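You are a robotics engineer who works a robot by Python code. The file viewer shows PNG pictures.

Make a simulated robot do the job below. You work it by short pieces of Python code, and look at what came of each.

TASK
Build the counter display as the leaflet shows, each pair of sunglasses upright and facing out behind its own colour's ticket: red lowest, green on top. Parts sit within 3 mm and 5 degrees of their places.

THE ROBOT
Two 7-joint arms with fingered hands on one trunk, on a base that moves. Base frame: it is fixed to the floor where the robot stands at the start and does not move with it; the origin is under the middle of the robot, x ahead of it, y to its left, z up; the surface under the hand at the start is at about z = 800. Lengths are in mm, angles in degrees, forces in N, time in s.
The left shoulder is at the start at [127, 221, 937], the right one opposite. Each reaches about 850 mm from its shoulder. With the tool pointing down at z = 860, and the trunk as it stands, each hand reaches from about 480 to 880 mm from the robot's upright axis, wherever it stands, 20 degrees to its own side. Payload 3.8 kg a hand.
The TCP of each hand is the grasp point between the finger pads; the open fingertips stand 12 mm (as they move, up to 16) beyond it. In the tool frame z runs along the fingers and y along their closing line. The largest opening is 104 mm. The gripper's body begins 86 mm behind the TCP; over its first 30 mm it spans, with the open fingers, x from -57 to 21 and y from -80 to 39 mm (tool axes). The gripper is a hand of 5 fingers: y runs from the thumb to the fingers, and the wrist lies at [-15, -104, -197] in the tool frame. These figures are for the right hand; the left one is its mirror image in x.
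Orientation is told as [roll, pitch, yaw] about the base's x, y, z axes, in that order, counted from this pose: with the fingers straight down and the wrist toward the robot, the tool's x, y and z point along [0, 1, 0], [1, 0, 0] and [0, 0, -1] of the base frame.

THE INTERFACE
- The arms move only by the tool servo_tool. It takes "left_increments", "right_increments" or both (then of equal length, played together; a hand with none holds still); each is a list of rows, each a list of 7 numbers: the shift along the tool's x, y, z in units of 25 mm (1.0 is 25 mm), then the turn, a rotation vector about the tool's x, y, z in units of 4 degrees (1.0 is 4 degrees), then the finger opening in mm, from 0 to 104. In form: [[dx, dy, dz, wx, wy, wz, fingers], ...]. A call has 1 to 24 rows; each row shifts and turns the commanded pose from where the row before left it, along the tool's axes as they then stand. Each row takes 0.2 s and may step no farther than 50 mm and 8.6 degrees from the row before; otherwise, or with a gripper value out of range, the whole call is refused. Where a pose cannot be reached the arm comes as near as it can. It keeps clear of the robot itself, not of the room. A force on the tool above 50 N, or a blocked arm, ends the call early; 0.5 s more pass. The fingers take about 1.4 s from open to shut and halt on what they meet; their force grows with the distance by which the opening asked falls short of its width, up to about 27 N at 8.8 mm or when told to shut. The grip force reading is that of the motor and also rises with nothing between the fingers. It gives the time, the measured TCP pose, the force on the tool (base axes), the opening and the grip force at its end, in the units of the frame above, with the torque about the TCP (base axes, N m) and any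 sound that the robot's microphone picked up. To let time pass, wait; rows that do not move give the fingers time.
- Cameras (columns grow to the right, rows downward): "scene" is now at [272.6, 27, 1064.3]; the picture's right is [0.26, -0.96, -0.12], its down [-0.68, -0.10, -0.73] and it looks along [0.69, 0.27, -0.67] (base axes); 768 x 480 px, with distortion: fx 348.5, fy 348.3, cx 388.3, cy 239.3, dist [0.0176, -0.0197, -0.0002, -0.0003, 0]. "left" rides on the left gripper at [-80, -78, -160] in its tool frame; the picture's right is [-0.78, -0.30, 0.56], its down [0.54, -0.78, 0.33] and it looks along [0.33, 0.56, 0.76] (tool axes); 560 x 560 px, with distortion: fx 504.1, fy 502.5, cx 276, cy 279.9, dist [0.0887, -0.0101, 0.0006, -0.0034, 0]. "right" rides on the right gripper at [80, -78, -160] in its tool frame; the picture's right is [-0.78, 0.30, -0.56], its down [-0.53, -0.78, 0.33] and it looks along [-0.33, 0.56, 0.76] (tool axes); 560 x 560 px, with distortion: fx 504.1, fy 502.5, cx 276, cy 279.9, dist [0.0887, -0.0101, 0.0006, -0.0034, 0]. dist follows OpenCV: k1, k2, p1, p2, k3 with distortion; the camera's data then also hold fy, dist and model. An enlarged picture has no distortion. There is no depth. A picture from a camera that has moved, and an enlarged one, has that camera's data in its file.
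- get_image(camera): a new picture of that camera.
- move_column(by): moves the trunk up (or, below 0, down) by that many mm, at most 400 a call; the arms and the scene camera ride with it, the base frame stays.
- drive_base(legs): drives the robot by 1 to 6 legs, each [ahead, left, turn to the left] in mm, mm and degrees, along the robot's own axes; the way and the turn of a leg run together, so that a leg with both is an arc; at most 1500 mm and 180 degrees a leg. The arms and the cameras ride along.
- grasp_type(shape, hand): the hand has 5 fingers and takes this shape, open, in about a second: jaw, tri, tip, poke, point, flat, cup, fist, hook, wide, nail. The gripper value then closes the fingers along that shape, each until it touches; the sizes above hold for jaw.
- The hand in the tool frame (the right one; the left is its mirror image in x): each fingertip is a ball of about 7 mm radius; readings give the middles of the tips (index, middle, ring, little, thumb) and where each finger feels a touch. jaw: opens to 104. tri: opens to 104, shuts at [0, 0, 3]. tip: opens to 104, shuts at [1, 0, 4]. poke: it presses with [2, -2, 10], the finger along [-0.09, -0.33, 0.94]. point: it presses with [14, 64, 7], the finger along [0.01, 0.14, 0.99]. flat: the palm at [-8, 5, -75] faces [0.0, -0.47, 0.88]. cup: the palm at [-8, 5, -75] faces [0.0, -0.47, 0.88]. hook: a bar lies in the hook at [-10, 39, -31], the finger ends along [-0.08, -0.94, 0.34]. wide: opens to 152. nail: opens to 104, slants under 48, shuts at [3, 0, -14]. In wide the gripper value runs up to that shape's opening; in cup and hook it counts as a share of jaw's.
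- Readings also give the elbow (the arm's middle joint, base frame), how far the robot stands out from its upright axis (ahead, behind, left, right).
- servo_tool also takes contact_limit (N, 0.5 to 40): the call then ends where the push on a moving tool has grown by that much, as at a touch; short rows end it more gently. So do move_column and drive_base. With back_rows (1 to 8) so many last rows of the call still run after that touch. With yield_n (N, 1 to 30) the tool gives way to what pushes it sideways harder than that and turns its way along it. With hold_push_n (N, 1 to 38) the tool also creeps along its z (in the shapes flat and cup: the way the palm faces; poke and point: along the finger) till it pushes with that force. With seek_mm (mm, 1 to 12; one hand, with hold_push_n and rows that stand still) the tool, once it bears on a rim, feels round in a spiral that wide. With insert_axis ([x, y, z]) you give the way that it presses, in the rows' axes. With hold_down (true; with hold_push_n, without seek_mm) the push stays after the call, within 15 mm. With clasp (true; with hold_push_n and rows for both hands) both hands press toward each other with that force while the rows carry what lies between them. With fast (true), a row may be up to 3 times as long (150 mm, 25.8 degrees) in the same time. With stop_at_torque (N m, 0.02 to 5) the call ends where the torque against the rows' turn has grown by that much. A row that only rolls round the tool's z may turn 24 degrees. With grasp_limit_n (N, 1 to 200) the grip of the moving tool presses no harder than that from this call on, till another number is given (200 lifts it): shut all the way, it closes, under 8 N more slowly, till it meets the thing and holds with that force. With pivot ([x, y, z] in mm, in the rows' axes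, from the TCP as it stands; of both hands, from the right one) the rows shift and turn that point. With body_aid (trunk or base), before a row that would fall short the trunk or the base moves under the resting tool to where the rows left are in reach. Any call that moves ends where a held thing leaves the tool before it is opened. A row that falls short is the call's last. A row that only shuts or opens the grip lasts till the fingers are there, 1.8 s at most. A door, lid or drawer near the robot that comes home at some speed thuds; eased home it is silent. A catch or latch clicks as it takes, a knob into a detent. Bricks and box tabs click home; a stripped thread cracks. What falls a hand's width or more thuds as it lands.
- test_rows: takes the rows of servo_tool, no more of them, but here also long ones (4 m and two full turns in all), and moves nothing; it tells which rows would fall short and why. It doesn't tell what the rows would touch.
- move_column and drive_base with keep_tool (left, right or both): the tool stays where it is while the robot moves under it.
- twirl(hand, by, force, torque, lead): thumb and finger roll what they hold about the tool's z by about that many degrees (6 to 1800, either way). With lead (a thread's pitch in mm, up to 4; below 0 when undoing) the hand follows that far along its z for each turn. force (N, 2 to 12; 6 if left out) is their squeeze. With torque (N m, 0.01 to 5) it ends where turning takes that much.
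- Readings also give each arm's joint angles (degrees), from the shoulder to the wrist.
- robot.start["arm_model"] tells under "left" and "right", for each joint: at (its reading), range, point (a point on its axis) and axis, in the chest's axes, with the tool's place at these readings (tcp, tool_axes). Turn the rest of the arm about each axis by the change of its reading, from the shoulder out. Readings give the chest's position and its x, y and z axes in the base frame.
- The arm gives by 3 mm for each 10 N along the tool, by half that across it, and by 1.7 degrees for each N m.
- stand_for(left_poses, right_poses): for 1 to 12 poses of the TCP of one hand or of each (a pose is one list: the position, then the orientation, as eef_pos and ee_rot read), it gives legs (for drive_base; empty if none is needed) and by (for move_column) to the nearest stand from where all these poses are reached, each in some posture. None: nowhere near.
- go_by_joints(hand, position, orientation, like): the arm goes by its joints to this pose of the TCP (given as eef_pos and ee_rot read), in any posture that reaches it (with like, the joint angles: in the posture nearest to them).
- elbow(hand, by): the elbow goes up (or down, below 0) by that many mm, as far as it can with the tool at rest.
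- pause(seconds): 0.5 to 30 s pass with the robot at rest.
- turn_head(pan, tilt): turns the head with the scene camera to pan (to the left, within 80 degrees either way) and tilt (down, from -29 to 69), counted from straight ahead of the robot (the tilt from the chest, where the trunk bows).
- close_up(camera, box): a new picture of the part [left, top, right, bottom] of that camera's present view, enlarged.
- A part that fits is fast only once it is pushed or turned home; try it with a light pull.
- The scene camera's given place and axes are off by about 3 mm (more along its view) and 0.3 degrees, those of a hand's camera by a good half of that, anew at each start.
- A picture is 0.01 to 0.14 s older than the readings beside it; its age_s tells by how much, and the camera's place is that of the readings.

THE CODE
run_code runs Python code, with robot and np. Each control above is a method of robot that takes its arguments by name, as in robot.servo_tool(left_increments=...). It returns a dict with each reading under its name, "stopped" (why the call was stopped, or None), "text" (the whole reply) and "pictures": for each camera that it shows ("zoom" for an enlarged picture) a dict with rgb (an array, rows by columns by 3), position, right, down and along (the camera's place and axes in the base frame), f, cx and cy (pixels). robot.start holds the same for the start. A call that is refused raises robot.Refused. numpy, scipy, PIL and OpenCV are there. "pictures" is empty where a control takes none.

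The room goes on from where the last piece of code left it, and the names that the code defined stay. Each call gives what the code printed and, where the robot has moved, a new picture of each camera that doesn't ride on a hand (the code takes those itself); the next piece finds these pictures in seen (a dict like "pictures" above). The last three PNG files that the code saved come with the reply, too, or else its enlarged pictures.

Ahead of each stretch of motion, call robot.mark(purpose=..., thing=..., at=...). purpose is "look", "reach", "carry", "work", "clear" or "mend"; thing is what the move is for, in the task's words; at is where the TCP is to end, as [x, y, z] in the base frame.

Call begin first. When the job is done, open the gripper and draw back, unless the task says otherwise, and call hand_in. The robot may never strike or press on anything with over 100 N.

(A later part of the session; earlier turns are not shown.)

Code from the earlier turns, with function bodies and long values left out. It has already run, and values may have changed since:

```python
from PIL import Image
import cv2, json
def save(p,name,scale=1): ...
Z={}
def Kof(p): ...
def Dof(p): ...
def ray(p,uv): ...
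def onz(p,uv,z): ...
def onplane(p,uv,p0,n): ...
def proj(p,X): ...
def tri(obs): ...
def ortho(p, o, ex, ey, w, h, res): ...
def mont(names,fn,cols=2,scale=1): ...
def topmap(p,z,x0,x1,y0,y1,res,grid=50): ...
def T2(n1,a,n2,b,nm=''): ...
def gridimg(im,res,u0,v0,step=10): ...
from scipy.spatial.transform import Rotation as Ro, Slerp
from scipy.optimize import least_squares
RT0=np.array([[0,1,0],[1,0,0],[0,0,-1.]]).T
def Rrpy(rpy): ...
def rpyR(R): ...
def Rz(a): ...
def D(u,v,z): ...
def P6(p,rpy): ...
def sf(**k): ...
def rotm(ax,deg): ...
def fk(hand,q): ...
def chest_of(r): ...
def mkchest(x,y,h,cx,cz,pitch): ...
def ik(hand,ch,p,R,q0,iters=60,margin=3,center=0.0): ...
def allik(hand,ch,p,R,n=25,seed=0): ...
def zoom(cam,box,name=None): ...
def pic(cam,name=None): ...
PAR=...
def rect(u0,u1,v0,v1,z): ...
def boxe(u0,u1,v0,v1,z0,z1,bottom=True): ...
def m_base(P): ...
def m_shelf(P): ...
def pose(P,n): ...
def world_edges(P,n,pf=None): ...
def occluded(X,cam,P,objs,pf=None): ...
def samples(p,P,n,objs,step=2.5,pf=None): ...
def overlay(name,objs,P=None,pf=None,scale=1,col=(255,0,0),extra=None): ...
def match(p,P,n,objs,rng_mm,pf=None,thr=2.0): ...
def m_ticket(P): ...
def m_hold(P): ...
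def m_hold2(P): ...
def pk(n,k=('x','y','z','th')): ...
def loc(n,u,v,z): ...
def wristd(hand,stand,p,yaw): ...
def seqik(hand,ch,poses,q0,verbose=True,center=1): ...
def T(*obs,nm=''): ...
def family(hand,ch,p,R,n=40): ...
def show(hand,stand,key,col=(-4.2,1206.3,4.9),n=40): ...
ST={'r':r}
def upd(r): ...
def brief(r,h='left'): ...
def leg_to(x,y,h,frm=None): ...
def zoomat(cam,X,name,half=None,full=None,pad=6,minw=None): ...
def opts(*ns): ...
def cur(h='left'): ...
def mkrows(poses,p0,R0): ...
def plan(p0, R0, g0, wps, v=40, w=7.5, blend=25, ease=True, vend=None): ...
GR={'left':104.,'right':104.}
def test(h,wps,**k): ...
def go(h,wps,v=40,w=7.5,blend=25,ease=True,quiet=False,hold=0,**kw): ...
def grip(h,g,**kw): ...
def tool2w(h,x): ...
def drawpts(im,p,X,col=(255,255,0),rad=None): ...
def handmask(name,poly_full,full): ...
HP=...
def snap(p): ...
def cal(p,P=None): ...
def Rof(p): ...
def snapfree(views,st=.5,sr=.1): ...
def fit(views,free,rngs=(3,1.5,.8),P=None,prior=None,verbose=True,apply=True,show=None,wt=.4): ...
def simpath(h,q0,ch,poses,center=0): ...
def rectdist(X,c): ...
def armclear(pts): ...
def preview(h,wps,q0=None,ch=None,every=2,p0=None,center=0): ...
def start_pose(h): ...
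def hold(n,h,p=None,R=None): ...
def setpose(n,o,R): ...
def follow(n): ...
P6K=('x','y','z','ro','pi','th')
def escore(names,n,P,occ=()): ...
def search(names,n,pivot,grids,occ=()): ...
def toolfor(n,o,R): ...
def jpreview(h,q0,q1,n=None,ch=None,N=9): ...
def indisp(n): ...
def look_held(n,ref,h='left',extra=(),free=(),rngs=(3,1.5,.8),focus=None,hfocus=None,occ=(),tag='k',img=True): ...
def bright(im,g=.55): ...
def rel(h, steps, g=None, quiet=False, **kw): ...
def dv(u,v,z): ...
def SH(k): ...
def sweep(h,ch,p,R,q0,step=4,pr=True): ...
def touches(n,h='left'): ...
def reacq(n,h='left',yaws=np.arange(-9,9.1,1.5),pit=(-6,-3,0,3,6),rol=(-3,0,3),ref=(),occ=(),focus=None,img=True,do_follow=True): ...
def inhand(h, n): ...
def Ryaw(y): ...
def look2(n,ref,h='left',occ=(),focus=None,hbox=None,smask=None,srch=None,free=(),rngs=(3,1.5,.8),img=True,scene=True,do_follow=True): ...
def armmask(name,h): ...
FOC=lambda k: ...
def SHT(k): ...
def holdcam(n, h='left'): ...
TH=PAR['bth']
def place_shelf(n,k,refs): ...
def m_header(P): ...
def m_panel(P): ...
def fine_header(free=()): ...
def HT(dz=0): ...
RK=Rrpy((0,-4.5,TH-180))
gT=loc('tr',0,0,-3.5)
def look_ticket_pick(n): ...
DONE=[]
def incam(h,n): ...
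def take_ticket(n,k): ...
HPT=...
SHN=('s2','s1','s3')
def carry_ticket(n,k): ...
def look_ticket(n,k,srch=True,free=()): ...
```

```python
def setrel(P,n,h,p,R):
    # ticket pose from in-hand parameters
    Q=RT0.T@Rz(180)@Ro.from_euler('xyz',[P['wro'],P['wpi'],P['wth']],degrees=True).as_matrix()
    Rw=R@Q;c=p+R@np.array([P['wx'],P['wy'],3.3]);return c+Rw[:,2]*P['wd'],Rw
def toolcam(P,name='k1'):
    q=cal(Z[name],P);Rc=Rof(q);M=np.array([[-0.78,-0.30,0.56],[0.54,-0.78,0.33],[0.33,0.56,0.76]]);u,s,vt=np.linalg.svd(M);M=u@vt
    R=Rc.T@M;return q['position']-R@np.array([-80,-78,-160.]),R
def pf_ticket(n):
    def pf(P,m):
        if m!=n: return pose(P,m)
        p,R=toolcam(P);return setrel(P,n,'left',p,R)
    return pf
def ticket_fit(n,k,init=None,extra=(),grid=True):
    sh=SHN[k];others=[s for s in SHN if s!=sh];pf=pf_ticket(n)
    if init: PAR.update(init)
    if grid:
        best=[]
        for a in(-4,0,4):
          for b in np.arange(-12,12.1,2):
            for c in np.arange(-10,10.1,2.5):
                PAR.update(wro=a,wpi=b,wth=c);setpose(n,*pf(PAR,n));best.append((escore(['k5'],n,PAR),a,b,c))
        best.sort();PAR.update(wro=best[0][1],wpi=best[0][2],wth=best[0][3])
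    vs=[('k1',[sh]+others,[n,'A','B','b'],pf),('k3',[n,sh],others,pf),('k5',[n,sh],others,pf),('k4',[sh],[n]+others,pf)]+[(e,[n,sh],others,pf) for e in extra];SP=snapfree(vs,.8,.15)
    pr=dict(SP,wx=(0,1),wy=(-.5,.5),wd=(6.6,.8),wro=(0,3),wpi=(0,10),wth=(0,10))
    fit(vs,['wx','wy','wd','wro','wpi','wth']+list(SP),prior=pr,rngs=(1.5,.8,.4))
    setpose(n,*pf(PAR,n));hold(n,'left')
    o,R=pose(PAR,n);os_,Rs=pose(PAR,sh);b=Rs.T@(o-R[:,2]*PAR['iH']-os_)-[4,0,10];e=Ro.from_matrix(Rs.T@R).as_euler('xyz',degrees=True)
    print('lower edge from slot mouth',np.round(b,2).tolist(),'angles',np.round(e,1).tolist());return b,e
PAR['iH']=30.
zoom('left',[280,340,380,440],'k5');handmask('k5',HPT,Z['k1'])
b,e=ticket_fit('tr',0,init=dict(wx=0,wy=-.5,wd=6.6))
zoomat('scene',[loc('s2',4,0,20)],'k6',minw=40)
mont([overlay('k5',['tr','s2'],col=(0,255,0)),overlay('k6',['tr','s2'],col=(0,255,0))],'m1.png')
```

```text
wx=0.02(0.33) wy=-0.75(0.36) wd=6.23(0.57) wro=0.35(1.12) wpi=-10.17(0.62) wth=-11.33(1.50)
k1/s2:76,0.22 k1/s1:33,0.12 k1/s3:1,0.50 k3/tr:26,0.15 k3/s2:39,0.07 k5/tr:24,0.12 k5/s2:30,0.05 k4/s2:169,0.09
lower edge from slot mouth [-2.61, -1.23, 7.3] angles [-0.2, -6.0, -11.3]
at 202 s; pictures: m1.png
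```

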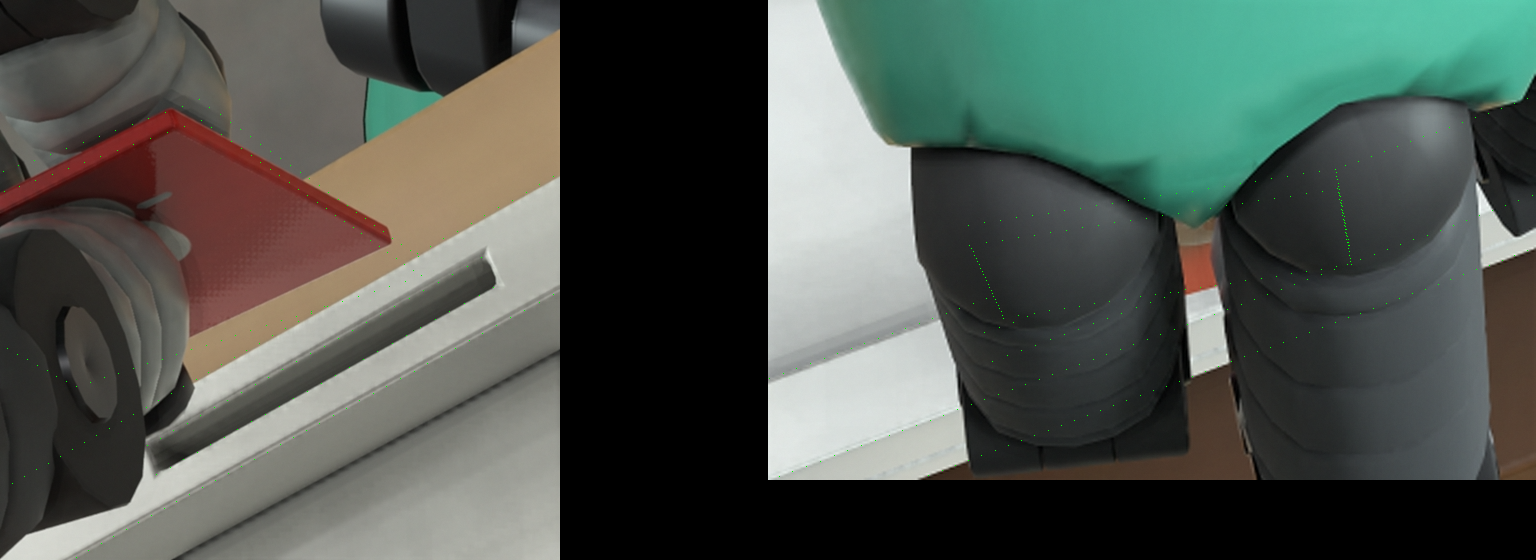

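```python
def ticket_pts(n,k,pts,lines,freeH=False,pri=None):
    sh=SHN[k];pf=pf_ticket(n);keys=['wx','wy','wd','wro','wpi','wth']+(['iH'] if freeH else [])
    pri=pri or dict(wx=(0,1),wy=(-.5,.6),wd=(6.6,.8),wro=(0,4),wpi=(-4,10),wth=(0,10),iH=(29.5,1.5))
    def res(x):
        P=dict(PAR);P.update(zip(keys,x));o,R=pf(P,n);out=[];W=lambda c:o+R@np.array([c[0]*P['iT']/2,c[1]*P['iL']/2,-c[2]*P['iH']])
        for nm,c,uv in pts:
            q=cal(Z[nm],P);out+=list((proj(q,W(c))-uv)/(q['f']/np.linalg.norm(o-q['position']))/.12)
        for nm,c1,c2,uv in lines:
            q=cal(Z[nm],P);a,b=proj(q,W(c1)),proj(q,W(c2));t=(b-a)/np.linalg.norm(b-a);d=np.array(uv)-a
            out.append((t[0]*d[1]-t[1]*d[0])/(q['f']/np.linalg.norm(o-q['position']))/.15)
        return np.r_[out,[(P[a]-pri[a][0])/pri[a][1] for a in keys]]
    so=least_squares(res,[pri[a][0] for a in keys]);PAR.update(zip(keys,so.x));sd=np.sqrt(np.diag(np.linalg.inv(so.jac.T@so.jac)))
    print(' '.join('%s=%.2f(%.2f)'%z for z in zip(keys,so.x,sd)),so.fun)
    setpose(n,*pf(PAR,n));hold(n,'left')
    o,R=pose(PAR,n);os_,Rs=pose(PAR,sh);b=Rs.T@(o-R[:,2]*PAR['iH']-os_)-[4,0,10];e=Ro.from_matrix(Rs.T@R).as_euler('xyz',degrees=True)
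    print('lower edge from slot mouth',np.round(b,2).tolist(),'angles',np.round(e,1).tolist());return b,e
b,e=ticket_pts('tr',0,[('k5',(-1,1,0),(172,110)),('k5',(1,1,0),(176,130)),('k5',(-1,1,1),(386,227)),('k5',(1,1,1),(391,242))],
  [('k5',(-1,1,0),(-1,-1,0),(0,196)),('k5',(1,1,1),(1,-1,1),(190,335)),('k6',(-1,1,1),(-1,-1,1),(432,291))],freeH=True)
mont([overlay('k5',['tr','s2'],col=(0,255,0),scale=1.6),overlay('k6',['tr','s2'],col=(0,255,0))],'m1.png')
```

```text
wx=1.81(0.16) wy=-1.58(0.28) wd=6.28(0.61) wro=1.06(0.70) wpi=-5.56(0.69) wth=-5.63(0.62) iH=28.47(0.63) [-0.2 -0.1  0.3  0.1 -0.1 -1.2  0.1  1.1 -0.5  0.1 -0.1  1.8 -1.8 -0.4  0.3 -0.2 -0.6 -0.7]
lower edge from slot mouth [-3.64, -2.16, 8.69] angles [0.9, -1.3, -5.7]
at 202 s; pictures: m1.png
```

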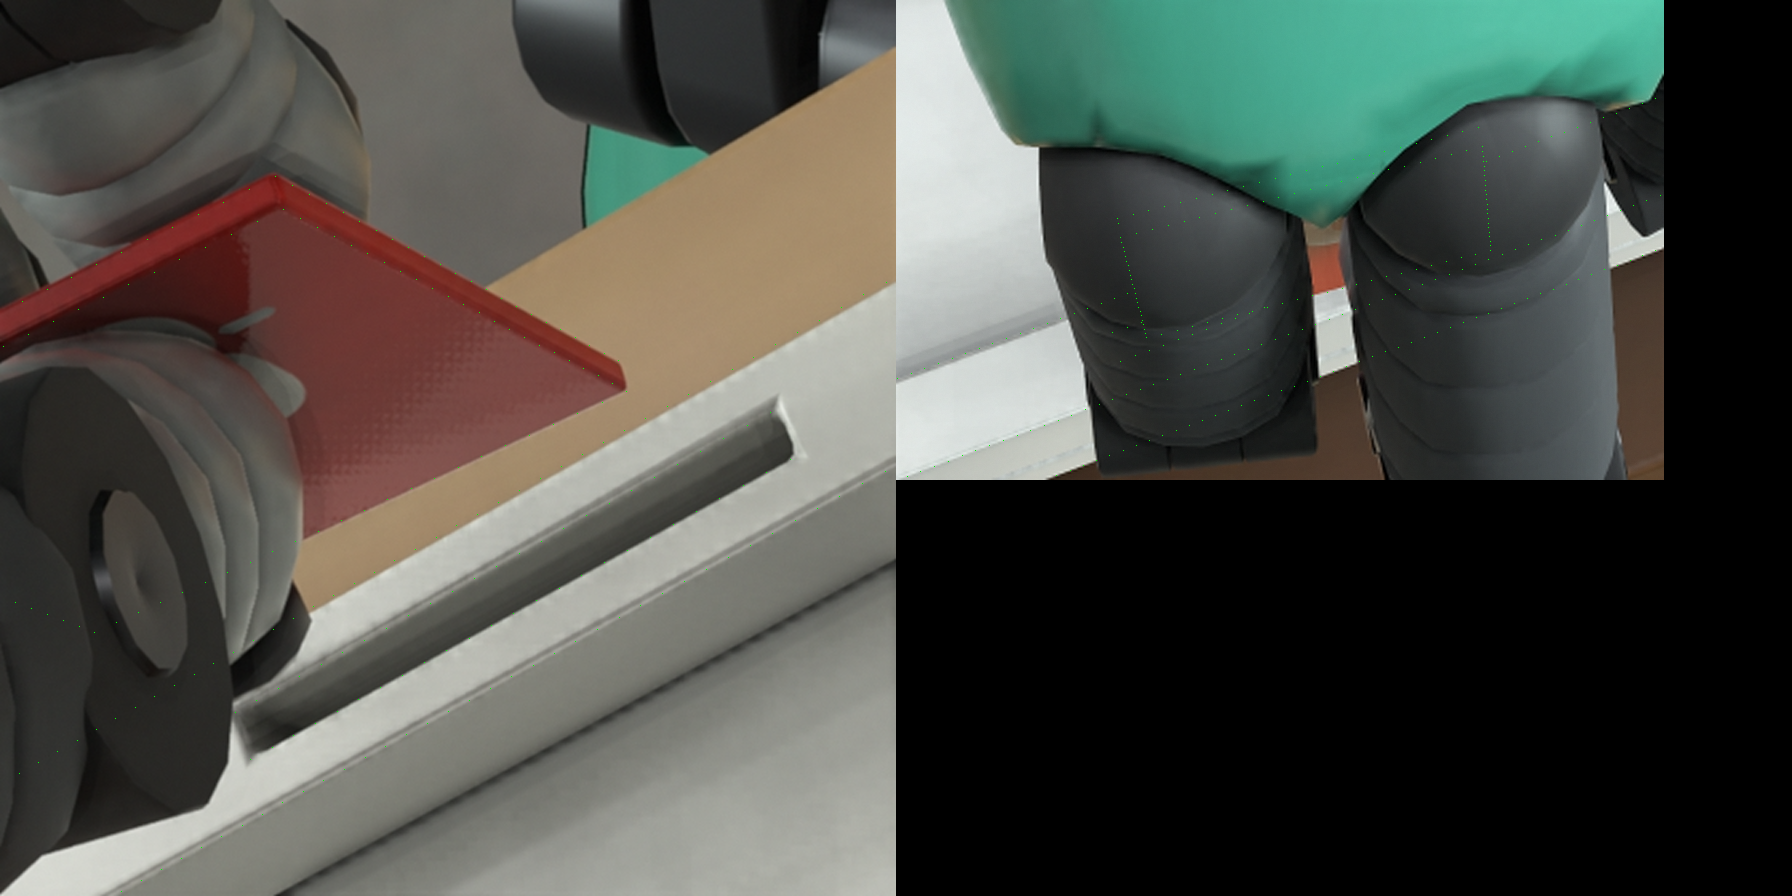

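```python
def ticket_to(n,k,dz,v=4):
    os_,Rs=pose(PAR,SHN[k]);pt,Rt=toolfor(n,os_+Rs@[4,0,10+dz+PAR['iH']],Rs);return go('left',[(pt,Rt,0)],v=v,w=2.5,hold=2,quiet=True)
def ticket_pics(n,k):
    sh=SHN[k];F=pic('left','k1');handmask('k1',HPT,F);zoom('left',[235,320,435,520],'k3');handmask('k3',HPT,F);zoom('left',[280,340,380,440],'k5');handmask('k5',HPT,F)
    S=pic('scene');zoomat('scene',[loc(sh,4,0,18)],'k6',full=S,minw=40);zoomat('scene',opts(sh),'k4',full=S);armmask('k4','left')
    others=[s for s in SHN if s!=sh];follow(n)
    vs=[('k1',[sh]+others,[n,'A','B','b']),('k3',[sh],[n]+others),('k5',[sh],[n]+others),('k4',[sh],[n]+others)];SP=snapfree(vs,.8,.15)
    fit(vs,list(SP),prior=SP,rngs=(2.5,1,.6))
    setpose(n,*pf_ticket(n)(PAR,n))
    mont([overlay('k5',[n,sh],col=(0,255,0)),overlay('k6',[n,sh],col=(0,255,0))],'m1.png')
ticket_to('tr',0,2.5);ticket_pics('tr',0);print(ST['r']['left_touch'])
```

```text
k1/s2:68,0.17 k1/s1:43,0.09 k3/s2:28,0.14 k5/s2:20,0.15 k4/s2:181,0.09
[[-7.8, -0.5, 2.9], [9.1, 1.6, 3.4], None, None, [-0.2, -1.9, 2.8]]
at 203 s; pictures: scene, m1.png
```

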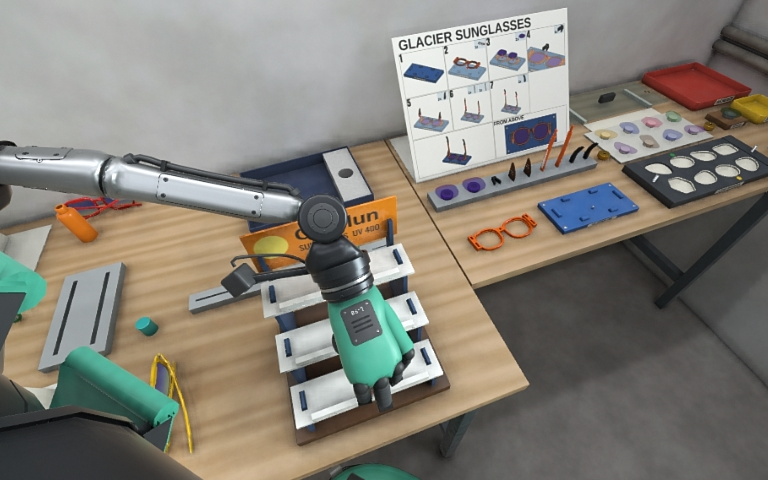

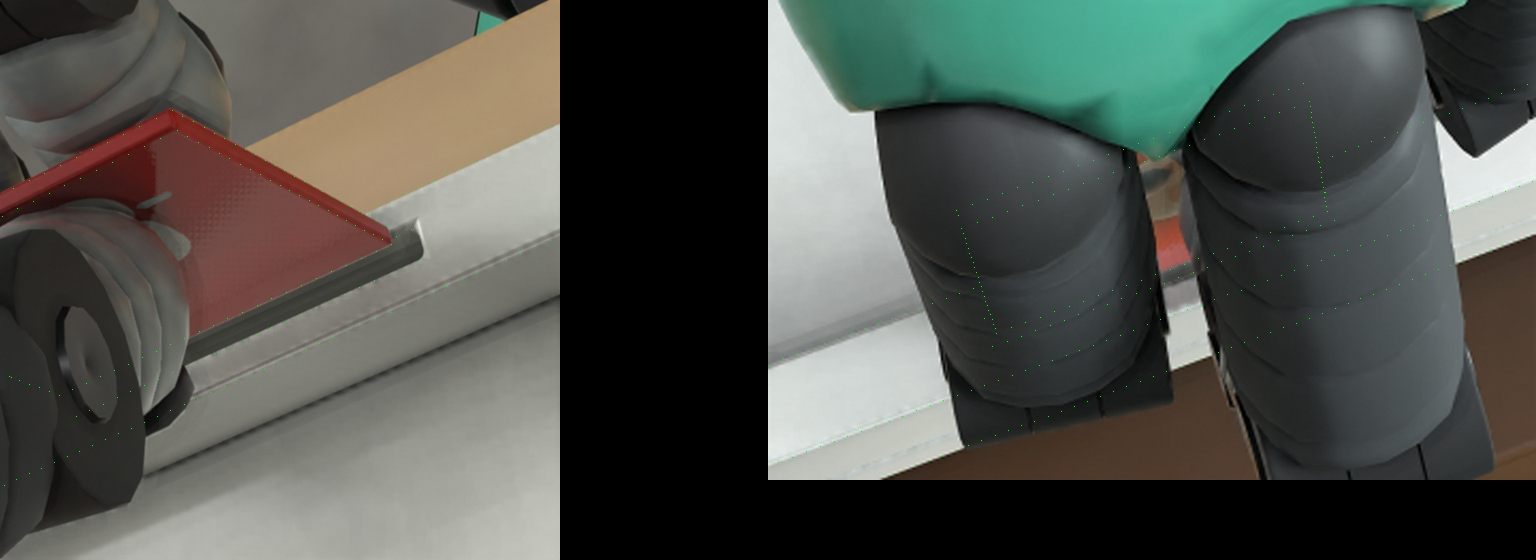

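```python
pri=dict(wx=(1.8,.5),wy=(-1.5,.4),wd=(6.3,.6),wro=(1,2),wpi=(-5.5,3),wth=(-5.6,3),iH=(28.5,.6))
b,e=ticket_pts('tr',0,[('k5',(-1,1,0),(172,110)),('k5',(1,1,0),(176,130)),('k5',(-1,1,1),(386,227)),('k5',(1,1,1),(391,242))],
  [('k5',(-1,1,0),(-1,-1,0),(0,196)),('k5',(1,1,1),(1,-1,1),(190,335)),('k6',(-1,1,1),(-1,-1,1),(408,268))],freeH=True,pri=pri)
```

```text
wx=1.87(0.13) wy=-1.54(0.18) wd=6.19(0.39) wro=1.00(0.47) wpi=-5.48(0.44) wth=-5.53(0.54) iH=28.54(0.39) [-0.2 -0.   0.3  0.2 -0.1 -1.2  0.1  1.  -0.3  0.2  0.   0.1 -0.1 -0.2  0.   0.   0.   0.1]
lower edge from slot mouth [-0.44, -0.16, 2.49] angles [-0.2, 0.1, -0.1]
at 203 s; pictures: none, as the robot has not moved
```

```python
r=rel('left',[dv(.4,.15,-.7)]+[dv(0,0,-1.5)]*10,contact_limit=2.5)
ticket_pics('tr',0)
o,R=pose(PAR,'tr');os_,Rs=pose(PAR,'s2');print(Rs.T@(o-R[:,2]*PAR['iH']-os_)-[4,0,10])
```

```text
stop: stopped in row 5 (left hand): the force on the tool changed by as much as was asked; the commanded pose now lies on the row's line, as far along as the tool got | pos [386.4, -6.1, 886.6] [0.7, -5.8, -167.2] F [0.6, -0.8, 1.6] T [0.03, -0.01, -0.02] gap 0.5 grip 6.5 
   q [88.9, 70.5, -111.0, 131.7, 115.6, -59.7, -85.3] elbow [547.2, 317.4, 1185.1] base [131.2, 20.2, -36.9] chest [123.1, 25.5, 1209.4]
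   >> left_touch: [[-8.0, -1.3, 3.1], [10.3, -1.1, 2.9], -, -, [-0.3, -1.4, 3.5]]
   >> left joints allow a turn about the tool's z of: [160.0, -40.0]
   >> stops so far: 2
   >> stopped in row 5 (left hand): the force on the tool changed by as much as was asked; the commanded pose now lies on the row's line, as far along as the tool got
   moved [ 2.  -1.2 -2.4]

k1/s2:45,0.22 k1/s1:53,0.09 k3/s2:16,0.08 k5/s2:8,0.12 k4/s2:186,0.08
[ 1.7 -2.7  1.2]
at 205 s; pictures: scene, m1.png
```

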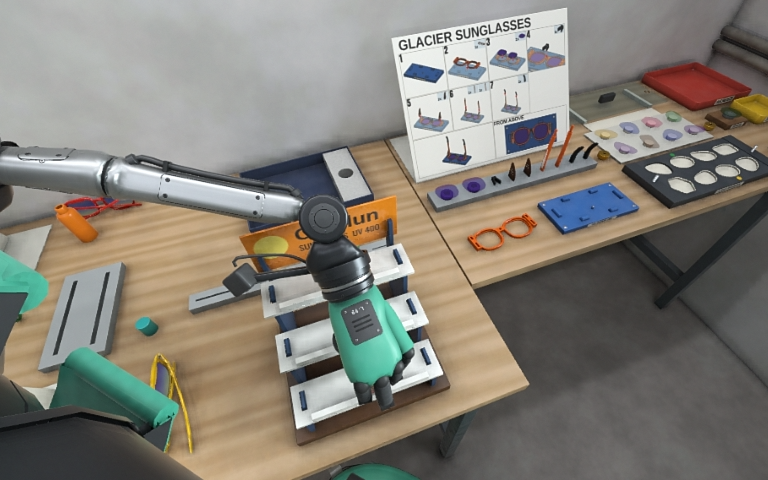

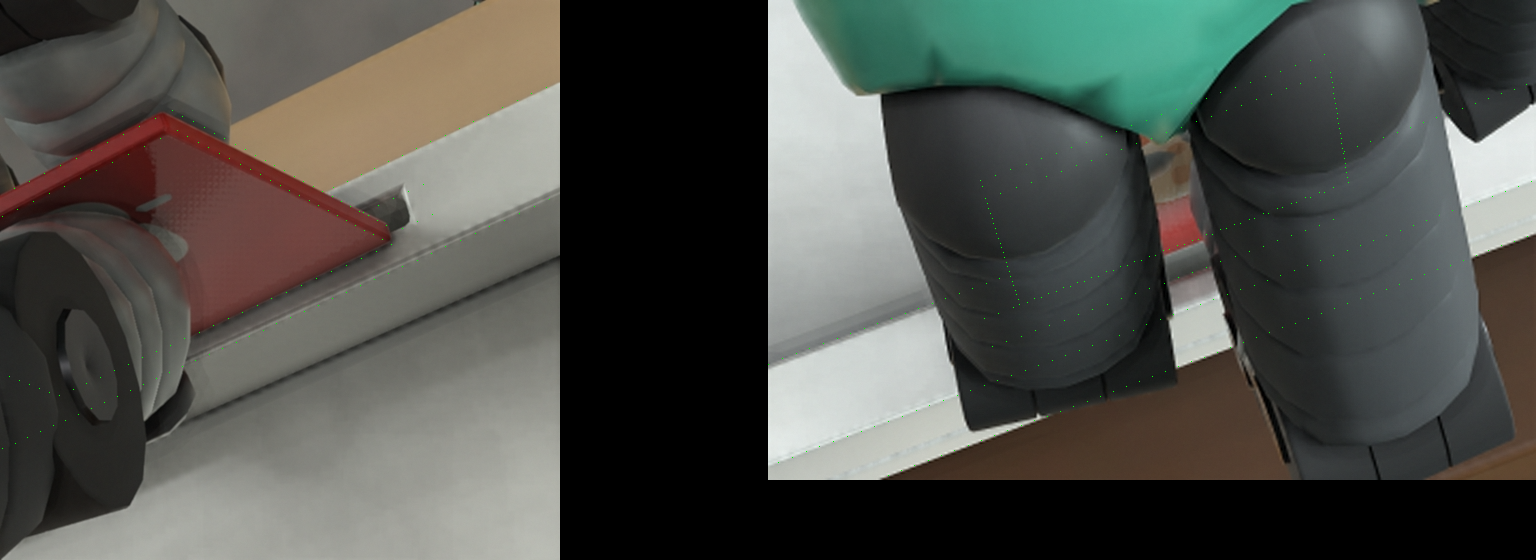

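```python
import inspect
ticket_pics('tr',0)
Image.fromarray(Z['k5']['rgb']).save('m2.png');mont(['k1','k6'],'m3.png')
print(cur('left'))
print({k:round(v,2) for k,v in PAR.items() if k[0] in 'iw'})
```

```text
k1/s2:60,0.13 k1/s1:51,0.07 k1/s3:1,0.46 k3/s2:18,0.15 k5/s2:10,0.17 k4/s2:185,0.08
(array([386.4,  -6.1, 886.6]), array([[ 0.2, -1. , -0.1],
       [-1. , -0.2, -0. ],
       [ 0. ,  0.1, -1. ]]))
{'iT': 1.5, 'iL': 29.8, 'iH': np.float64(28.54), 'wx': np.float64(1.87), 'wy': np.float64(-1.54), 'wd': np.float64(6.19), 'wro': np.float64(1.0), 'wpi': np.float64(-5.48), 'wth': np.float64(-5.53)}
at 205 s; pictures: m1.png, m2.png, m3.png
```

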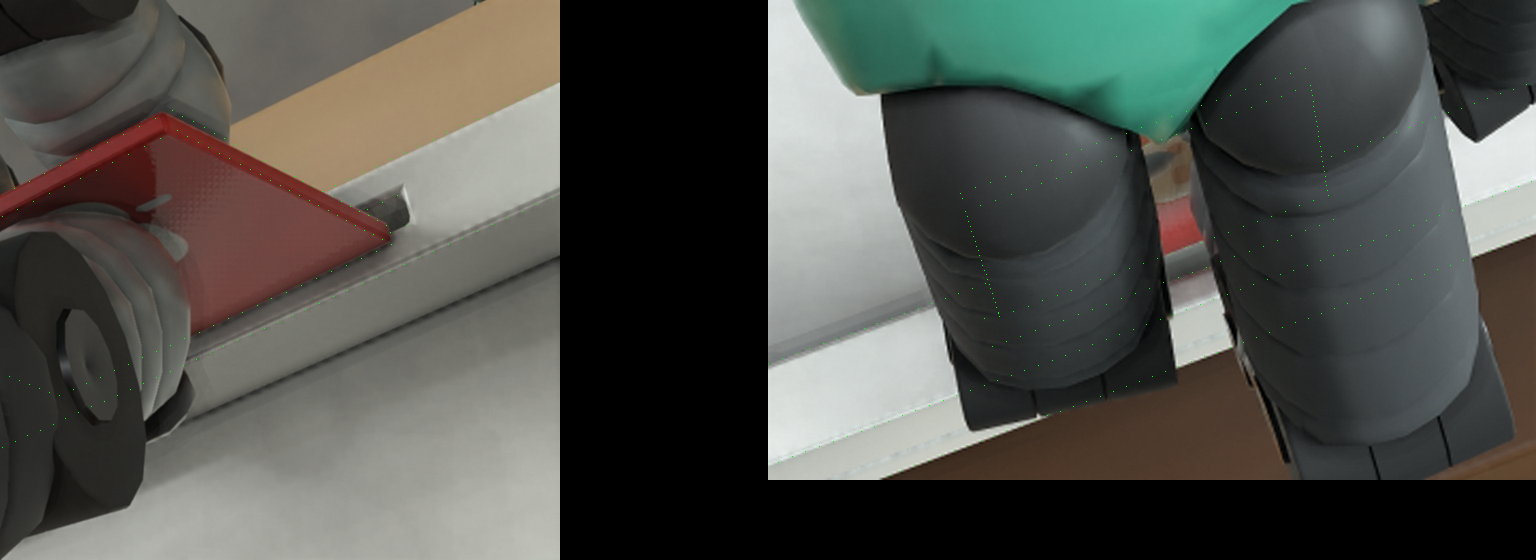

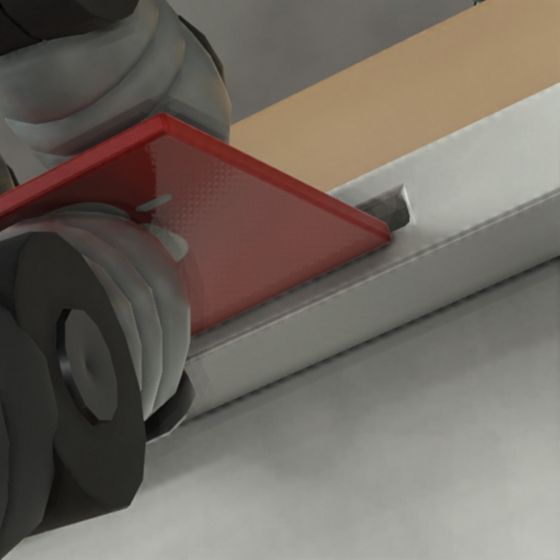

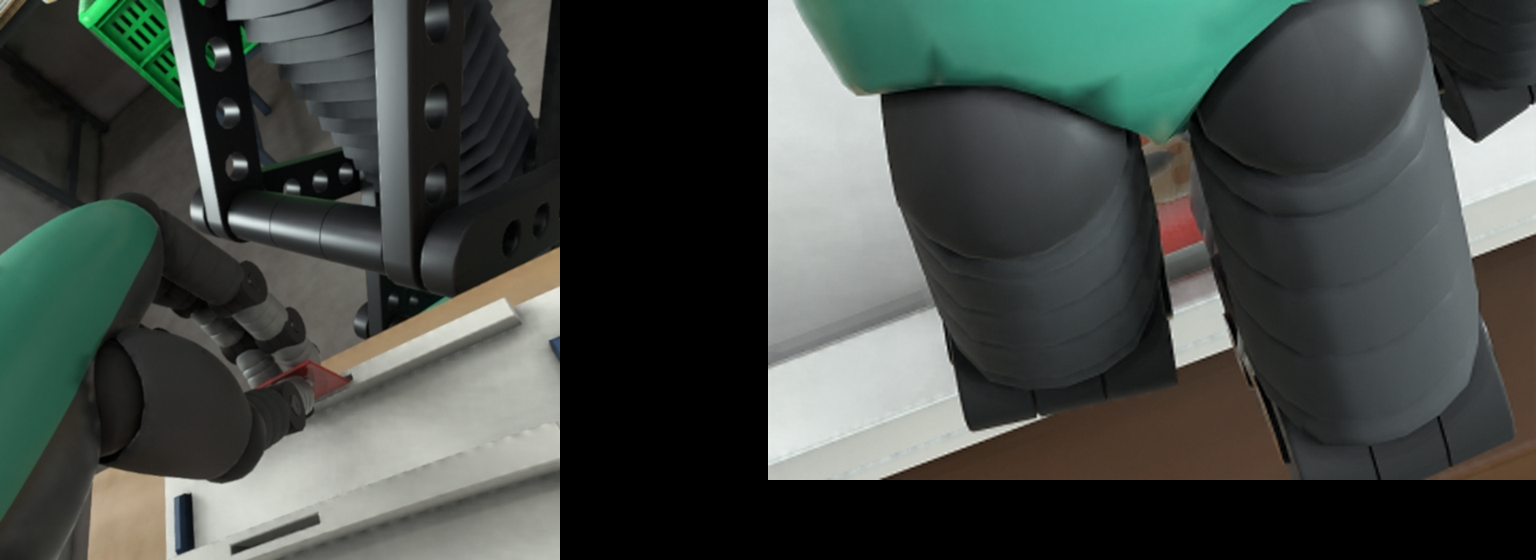

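```python
robot.mark(purpose='carry',thing='red ticket',at=[float(x) for x in loc('s2',4,0,28)])
r=rel('left',[dv(-.3,.4,1.0),dv(-1.2,1.7,0.2),dv(0,0,0),dv(0,0,0)])
ticket_pics('tr',0)
Image.fromarray(Z['k5']['rgb']).resize((1120,1120),Image.LANCZOS).save('m2.png')
```

```text
stop: None | pos [385.2, -3.4, 887.5] [0.8, -5.9, -167.2] F [-0.7, 0.1, -0.6] T [0.03, 0.05, 0.04] gap 0.5 grip 6.5 
   q [88.9, 71.1, -111.1, 132.4, 115.3, -59.7, -85.1] elbow [544.7, 318.3, 1184.0] base [131.1, 20.2, -36.9] chest [123.3, 25.5, 1209.4]
   >> left_touch: [[-8.1, -1.3, 3.7], [10.1, 0.3, 3.3], -, -, [-0.9, -1.9, 2.4]]
   >> left joints allow a turn about the tool's z of: [150.0, -40.0]
   >> stops so far: 2
   moved [-0.8  2.8  0.9]

k1/s2:62,0.13 k1/s1:43,0.11 k3/s2:21,0.15 k5/s2:12,0.10 k4/s2:184,0.09
at 206 s; pictures: scene, m1.png, m2.png
```

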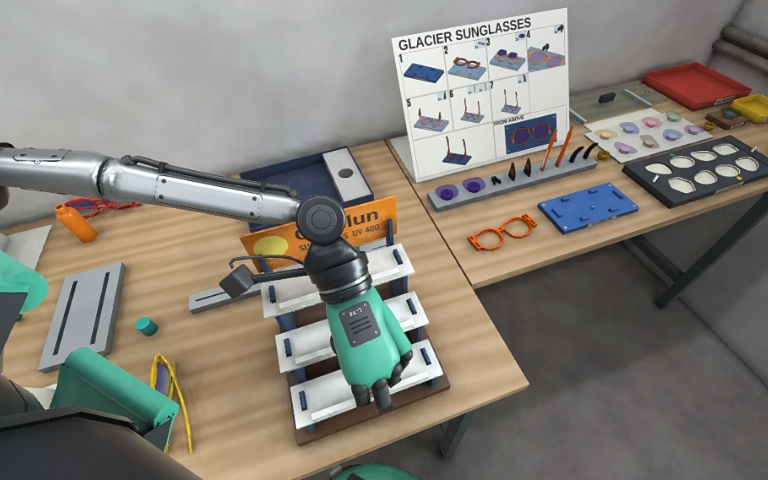

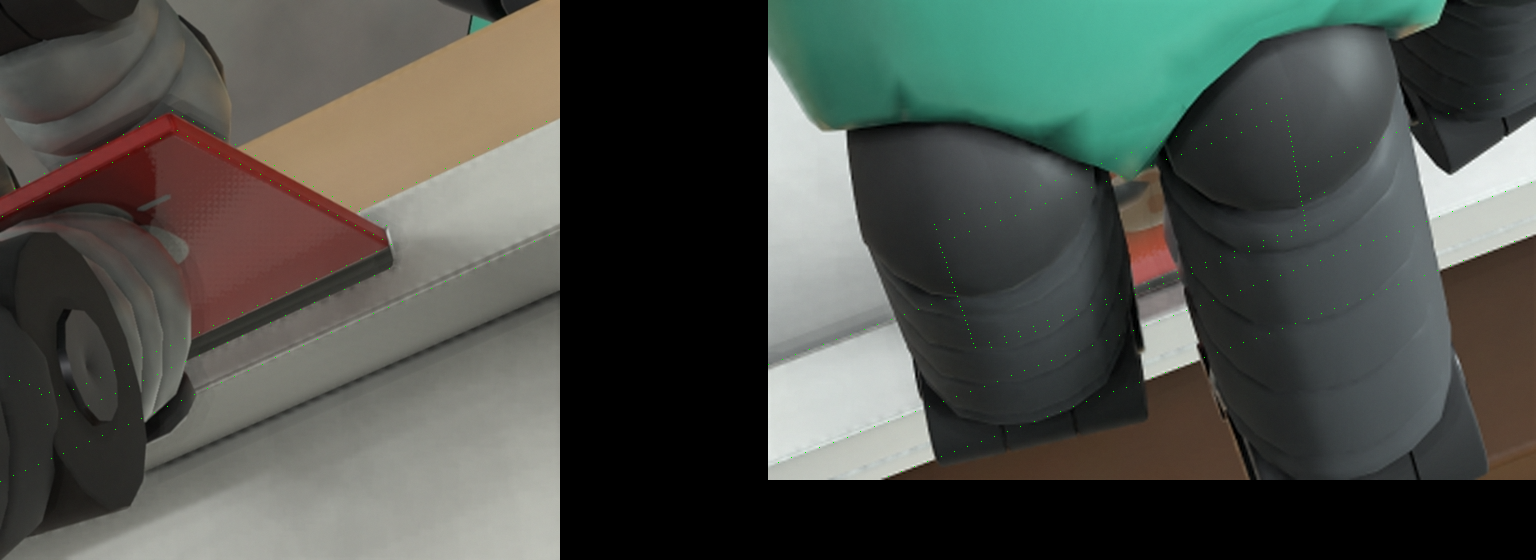

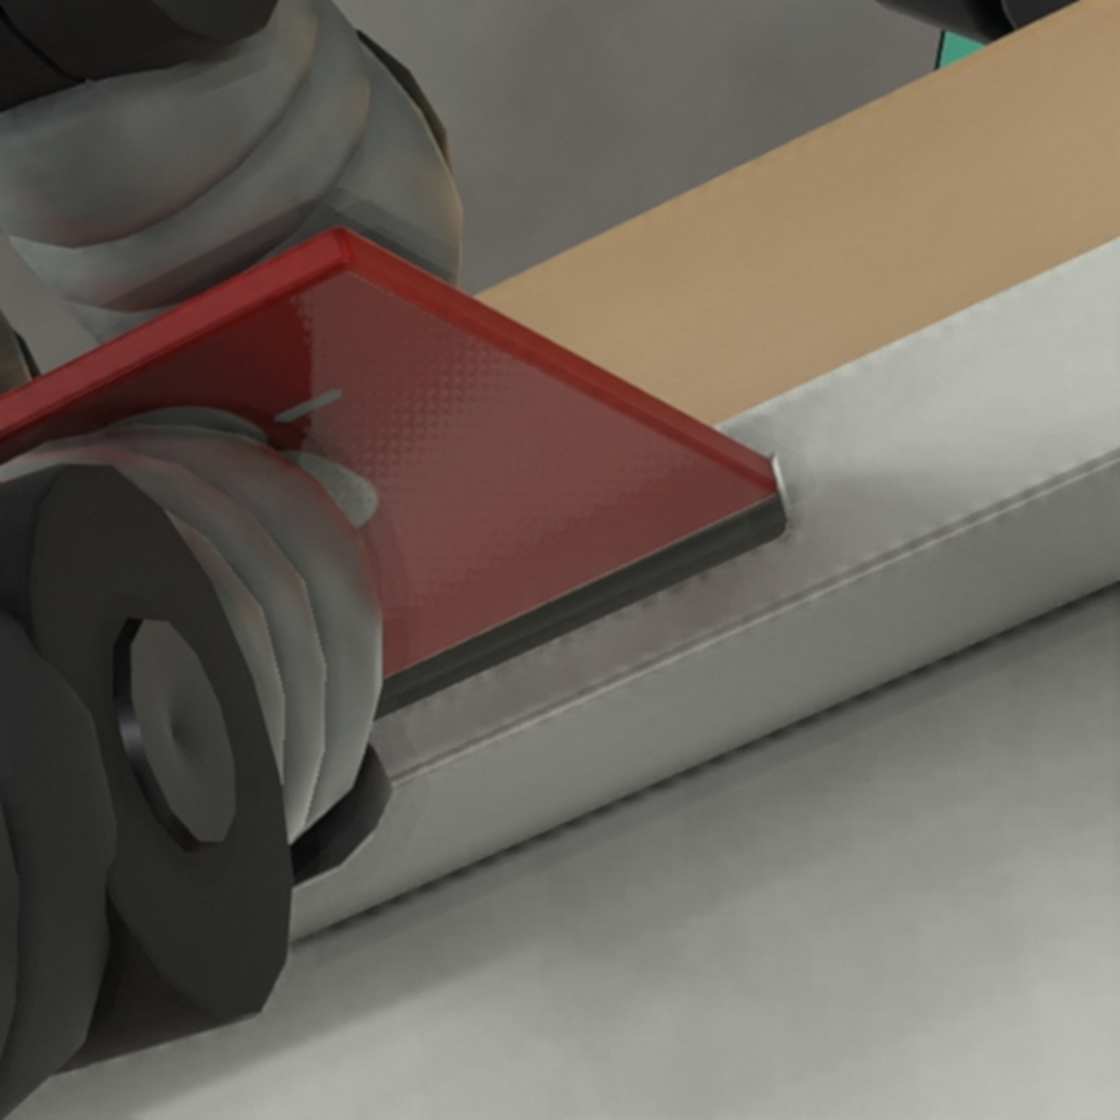

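```python
b,e=ticket_pts('tr',0,[('k5',(1,1,0),(176,132)),('k5',(-1,1,0),(171,113)),('k5',(1,1,1),(389,247)),('k5',(-1,1,1),(385,232))],[('k5',(1,1,0),(1,-1,0),(2,221)),('k5',(1,1,1),(1,-1,1),(192,340)),('k6',(-1,1,1),(-1,-1,1),(388,279))])
o=overlay('k5',['tr','s2'],col=(0,255,0));o2=overlay('k6',['tr','s2'],col=(0,255,0))
sl=[loc('s2',4+a*1.3,b_*15.5,10) for a in(-1,1) for b_ in(-1,1)]
print(proj(cal(Z['k5']),np.array(sl)))
for uv in [(386,227),(393,262)]: print(Rz(-TH)@(onz(cal(Z['k5']),uv,loc('s2',4,0,10)[2])-loc('s2',4,0,10)))
mont([o,o2],'m1.png')
```

```text
wx=2.20(0.12) wy=-1.55(0.13) wd=5.78(0.24) wro=0.75(0.27) wpi=-5.88(0.24) wth=-5.11(0.50) [ 0.1  0.4  0.1 -0.3  0.4  1.  -0.4 -1.2 -0.6  0.   0.1  2.2 -1.7 -1.   0.2 -0.2 -0.5]
lower edge from slot mouth [-0.28, 1.5, 1.13] angles [-0.3, -0.4, 0.4]
[[ 40.7 392.8]
 [380.4 236.2]
 [ 46.9 424.8]
 [389.6 268.9]]
[-1.8 16.1  0. ]
[ 0.9 15.9  0. ]
at 206 s; pictures: m1.png
```

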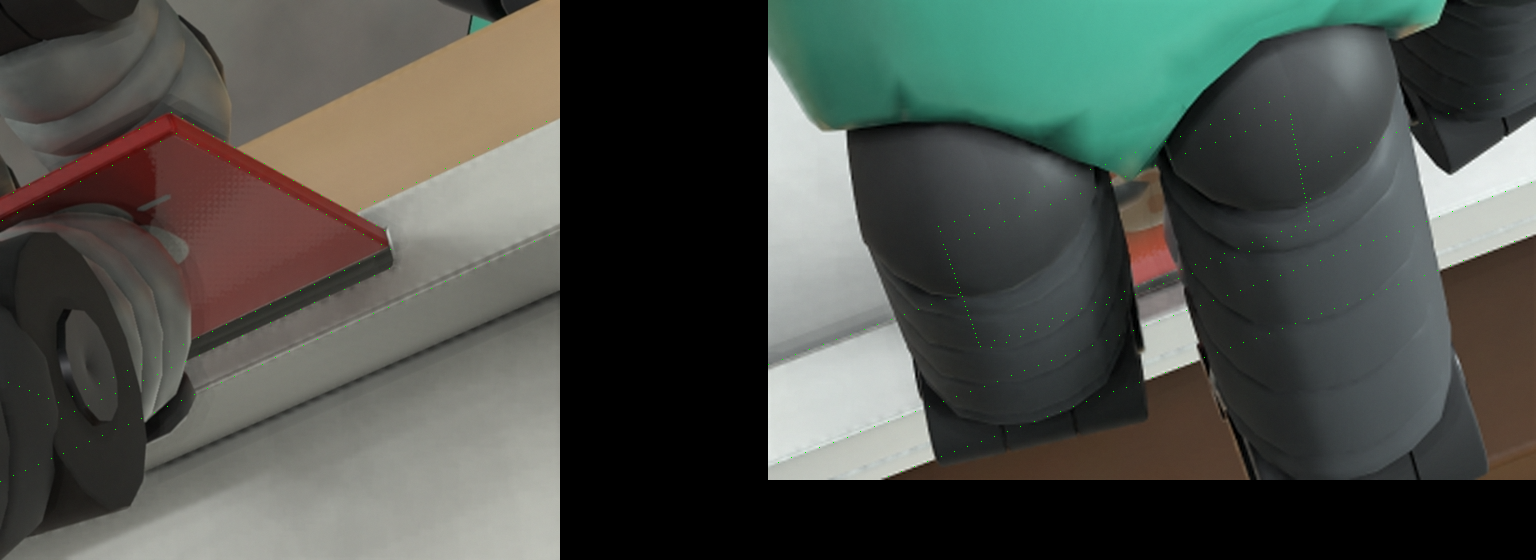

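```python
r=rel('left',[dv(-.1,-.9,0),dv(0,0,-.7),dv(0,0,-1),dv(0,0,-1.3),dv(0,0,-1.5),dv(0,0,-1.5),dv(0,0,-1.5),dv(0,0,-1),dv(0,0,-1),dv(0,0,-1),dv(0,0,-1)],contact_limit=2.5)
ticket_pics('tr',0)
Image.fromarray(Z['k5']['rgb']).resize((1120,1120),Image.LANCZOS).save('m2.png')
```

```text
stop: stopped in row 5 (left hand): the force on the tool changed by as much as was asked; the commanded pose now lies on the row's line, as far along as the tool got | pos [383.5, -4.6, 884.2] [0.8, -5.9, -167.1] F [-0.9, -0.7, 0.4] T [-0.01, -0.01, 0.01] gap 0.4 grip 7.5 
   q [88.6, 70.6, -111.0, 132.0, 115.2, -59.5, -85.1] elbow [545.5, 317.1, 1181.7] base [131.1, 20.2, -36.9] chest [123.1, 25.6, 1209.4]
   >> left_touch: [[-8.7, -0.6, 3.1], [9.9, 0.8, 2.7], -, -, [-0.6, -2.1, 3.5]]
   >> left joints allow a turn about the tool's z of: [150.0, -40.0]
   >> stops so far: 2
   >> stopped in row 5 (left hand): the force on the tool changed by as much as was asked; the commanded pose now lies on the row's line, as far along as the tool got
   moved [-1.8 -1.  -3.3]

k1/s2:65,0.12 k1/s1:44,0.08 k3/s2:22,0.10 k5/s2:13,0.04 k4/s2:180,0.09
at 207 s; pictures: scene, m1.png, m2.png
```

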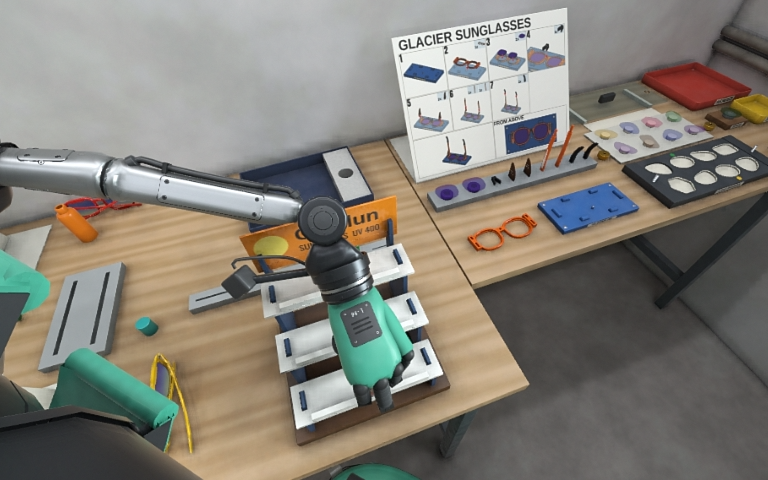

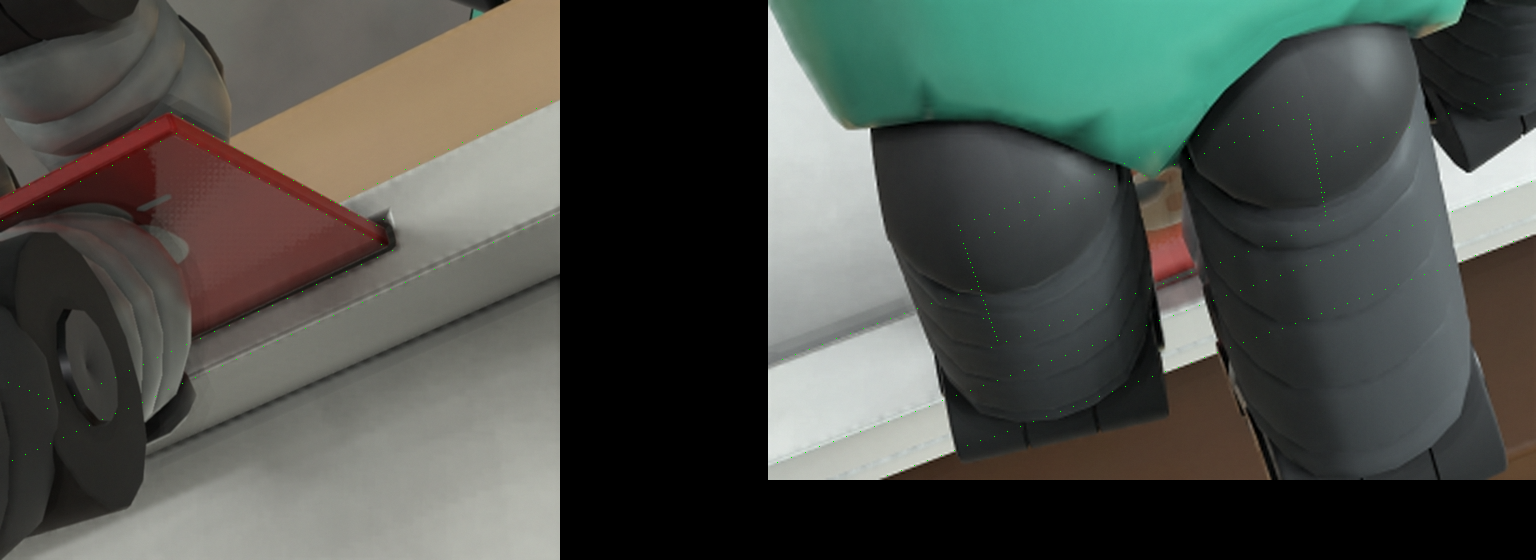

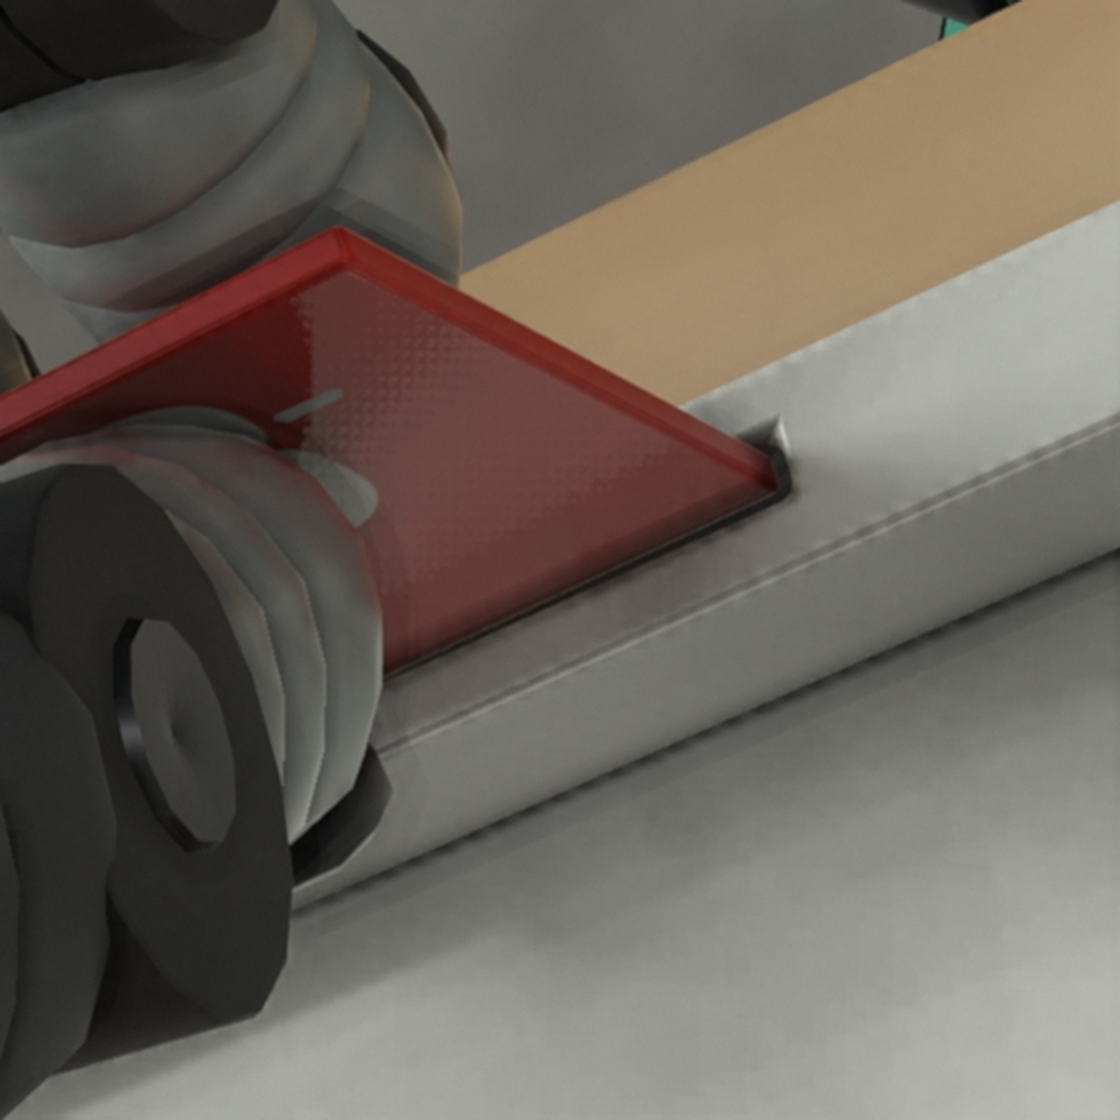

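```python
b,e=ticket_pts('tr',0,[('k5',(1,1,0),(176,132)),('k5',(-1,1,0),(171,113)),('k5',(1,1,1),(389,247)),('k5',(-1,1,1),(385,232))],[('k5',(1,1,0),(1,-1,0),(2,221)),('k5',(1,1,1),(1,-1,1),(192,337))],pri=dict(wx=(2.2,.2),wy=(-1.55,.15),wd=(5.8,.3),wro=(.75,1),wpi=(-5.9,1),wth=(-5.1,1)))
for uv in [(389,207),(397,244)]: print(Rz(-TH)@(onz(cal(Z['k5']),uv,loc('s2',4,0,10)[2])-loc('s2',4,0,10)))
zoom('scene',[352,380,400,410],'k7')
Image.fromarray(Z['k6']['rgb'][150:400,280:530]).resize((1000,1000),Image.LANCZOS).save('m1.png')
```

```text
wx=2.19(0.10) wy=-1.54(0.11) wd=5.81(0.20) wro=0.75(0.26) wpi=-5.77(0.22) wth=-5.26(0.42) [ 0.1  0.6  0.2 -0.1  0.2  0.8 -0.5 -1.3 -0.7  0.8 -0.   0.1  0.  -0.   0.1 -0.2]
lower edge from slot mouth [-0.16, -0.06, -1.0] angles [-0.4, -0.3, 0.2]
[-1.8 16.2  0. ]
[ 1. 16.  0.]
at 207 s; pictures: m1.png
```

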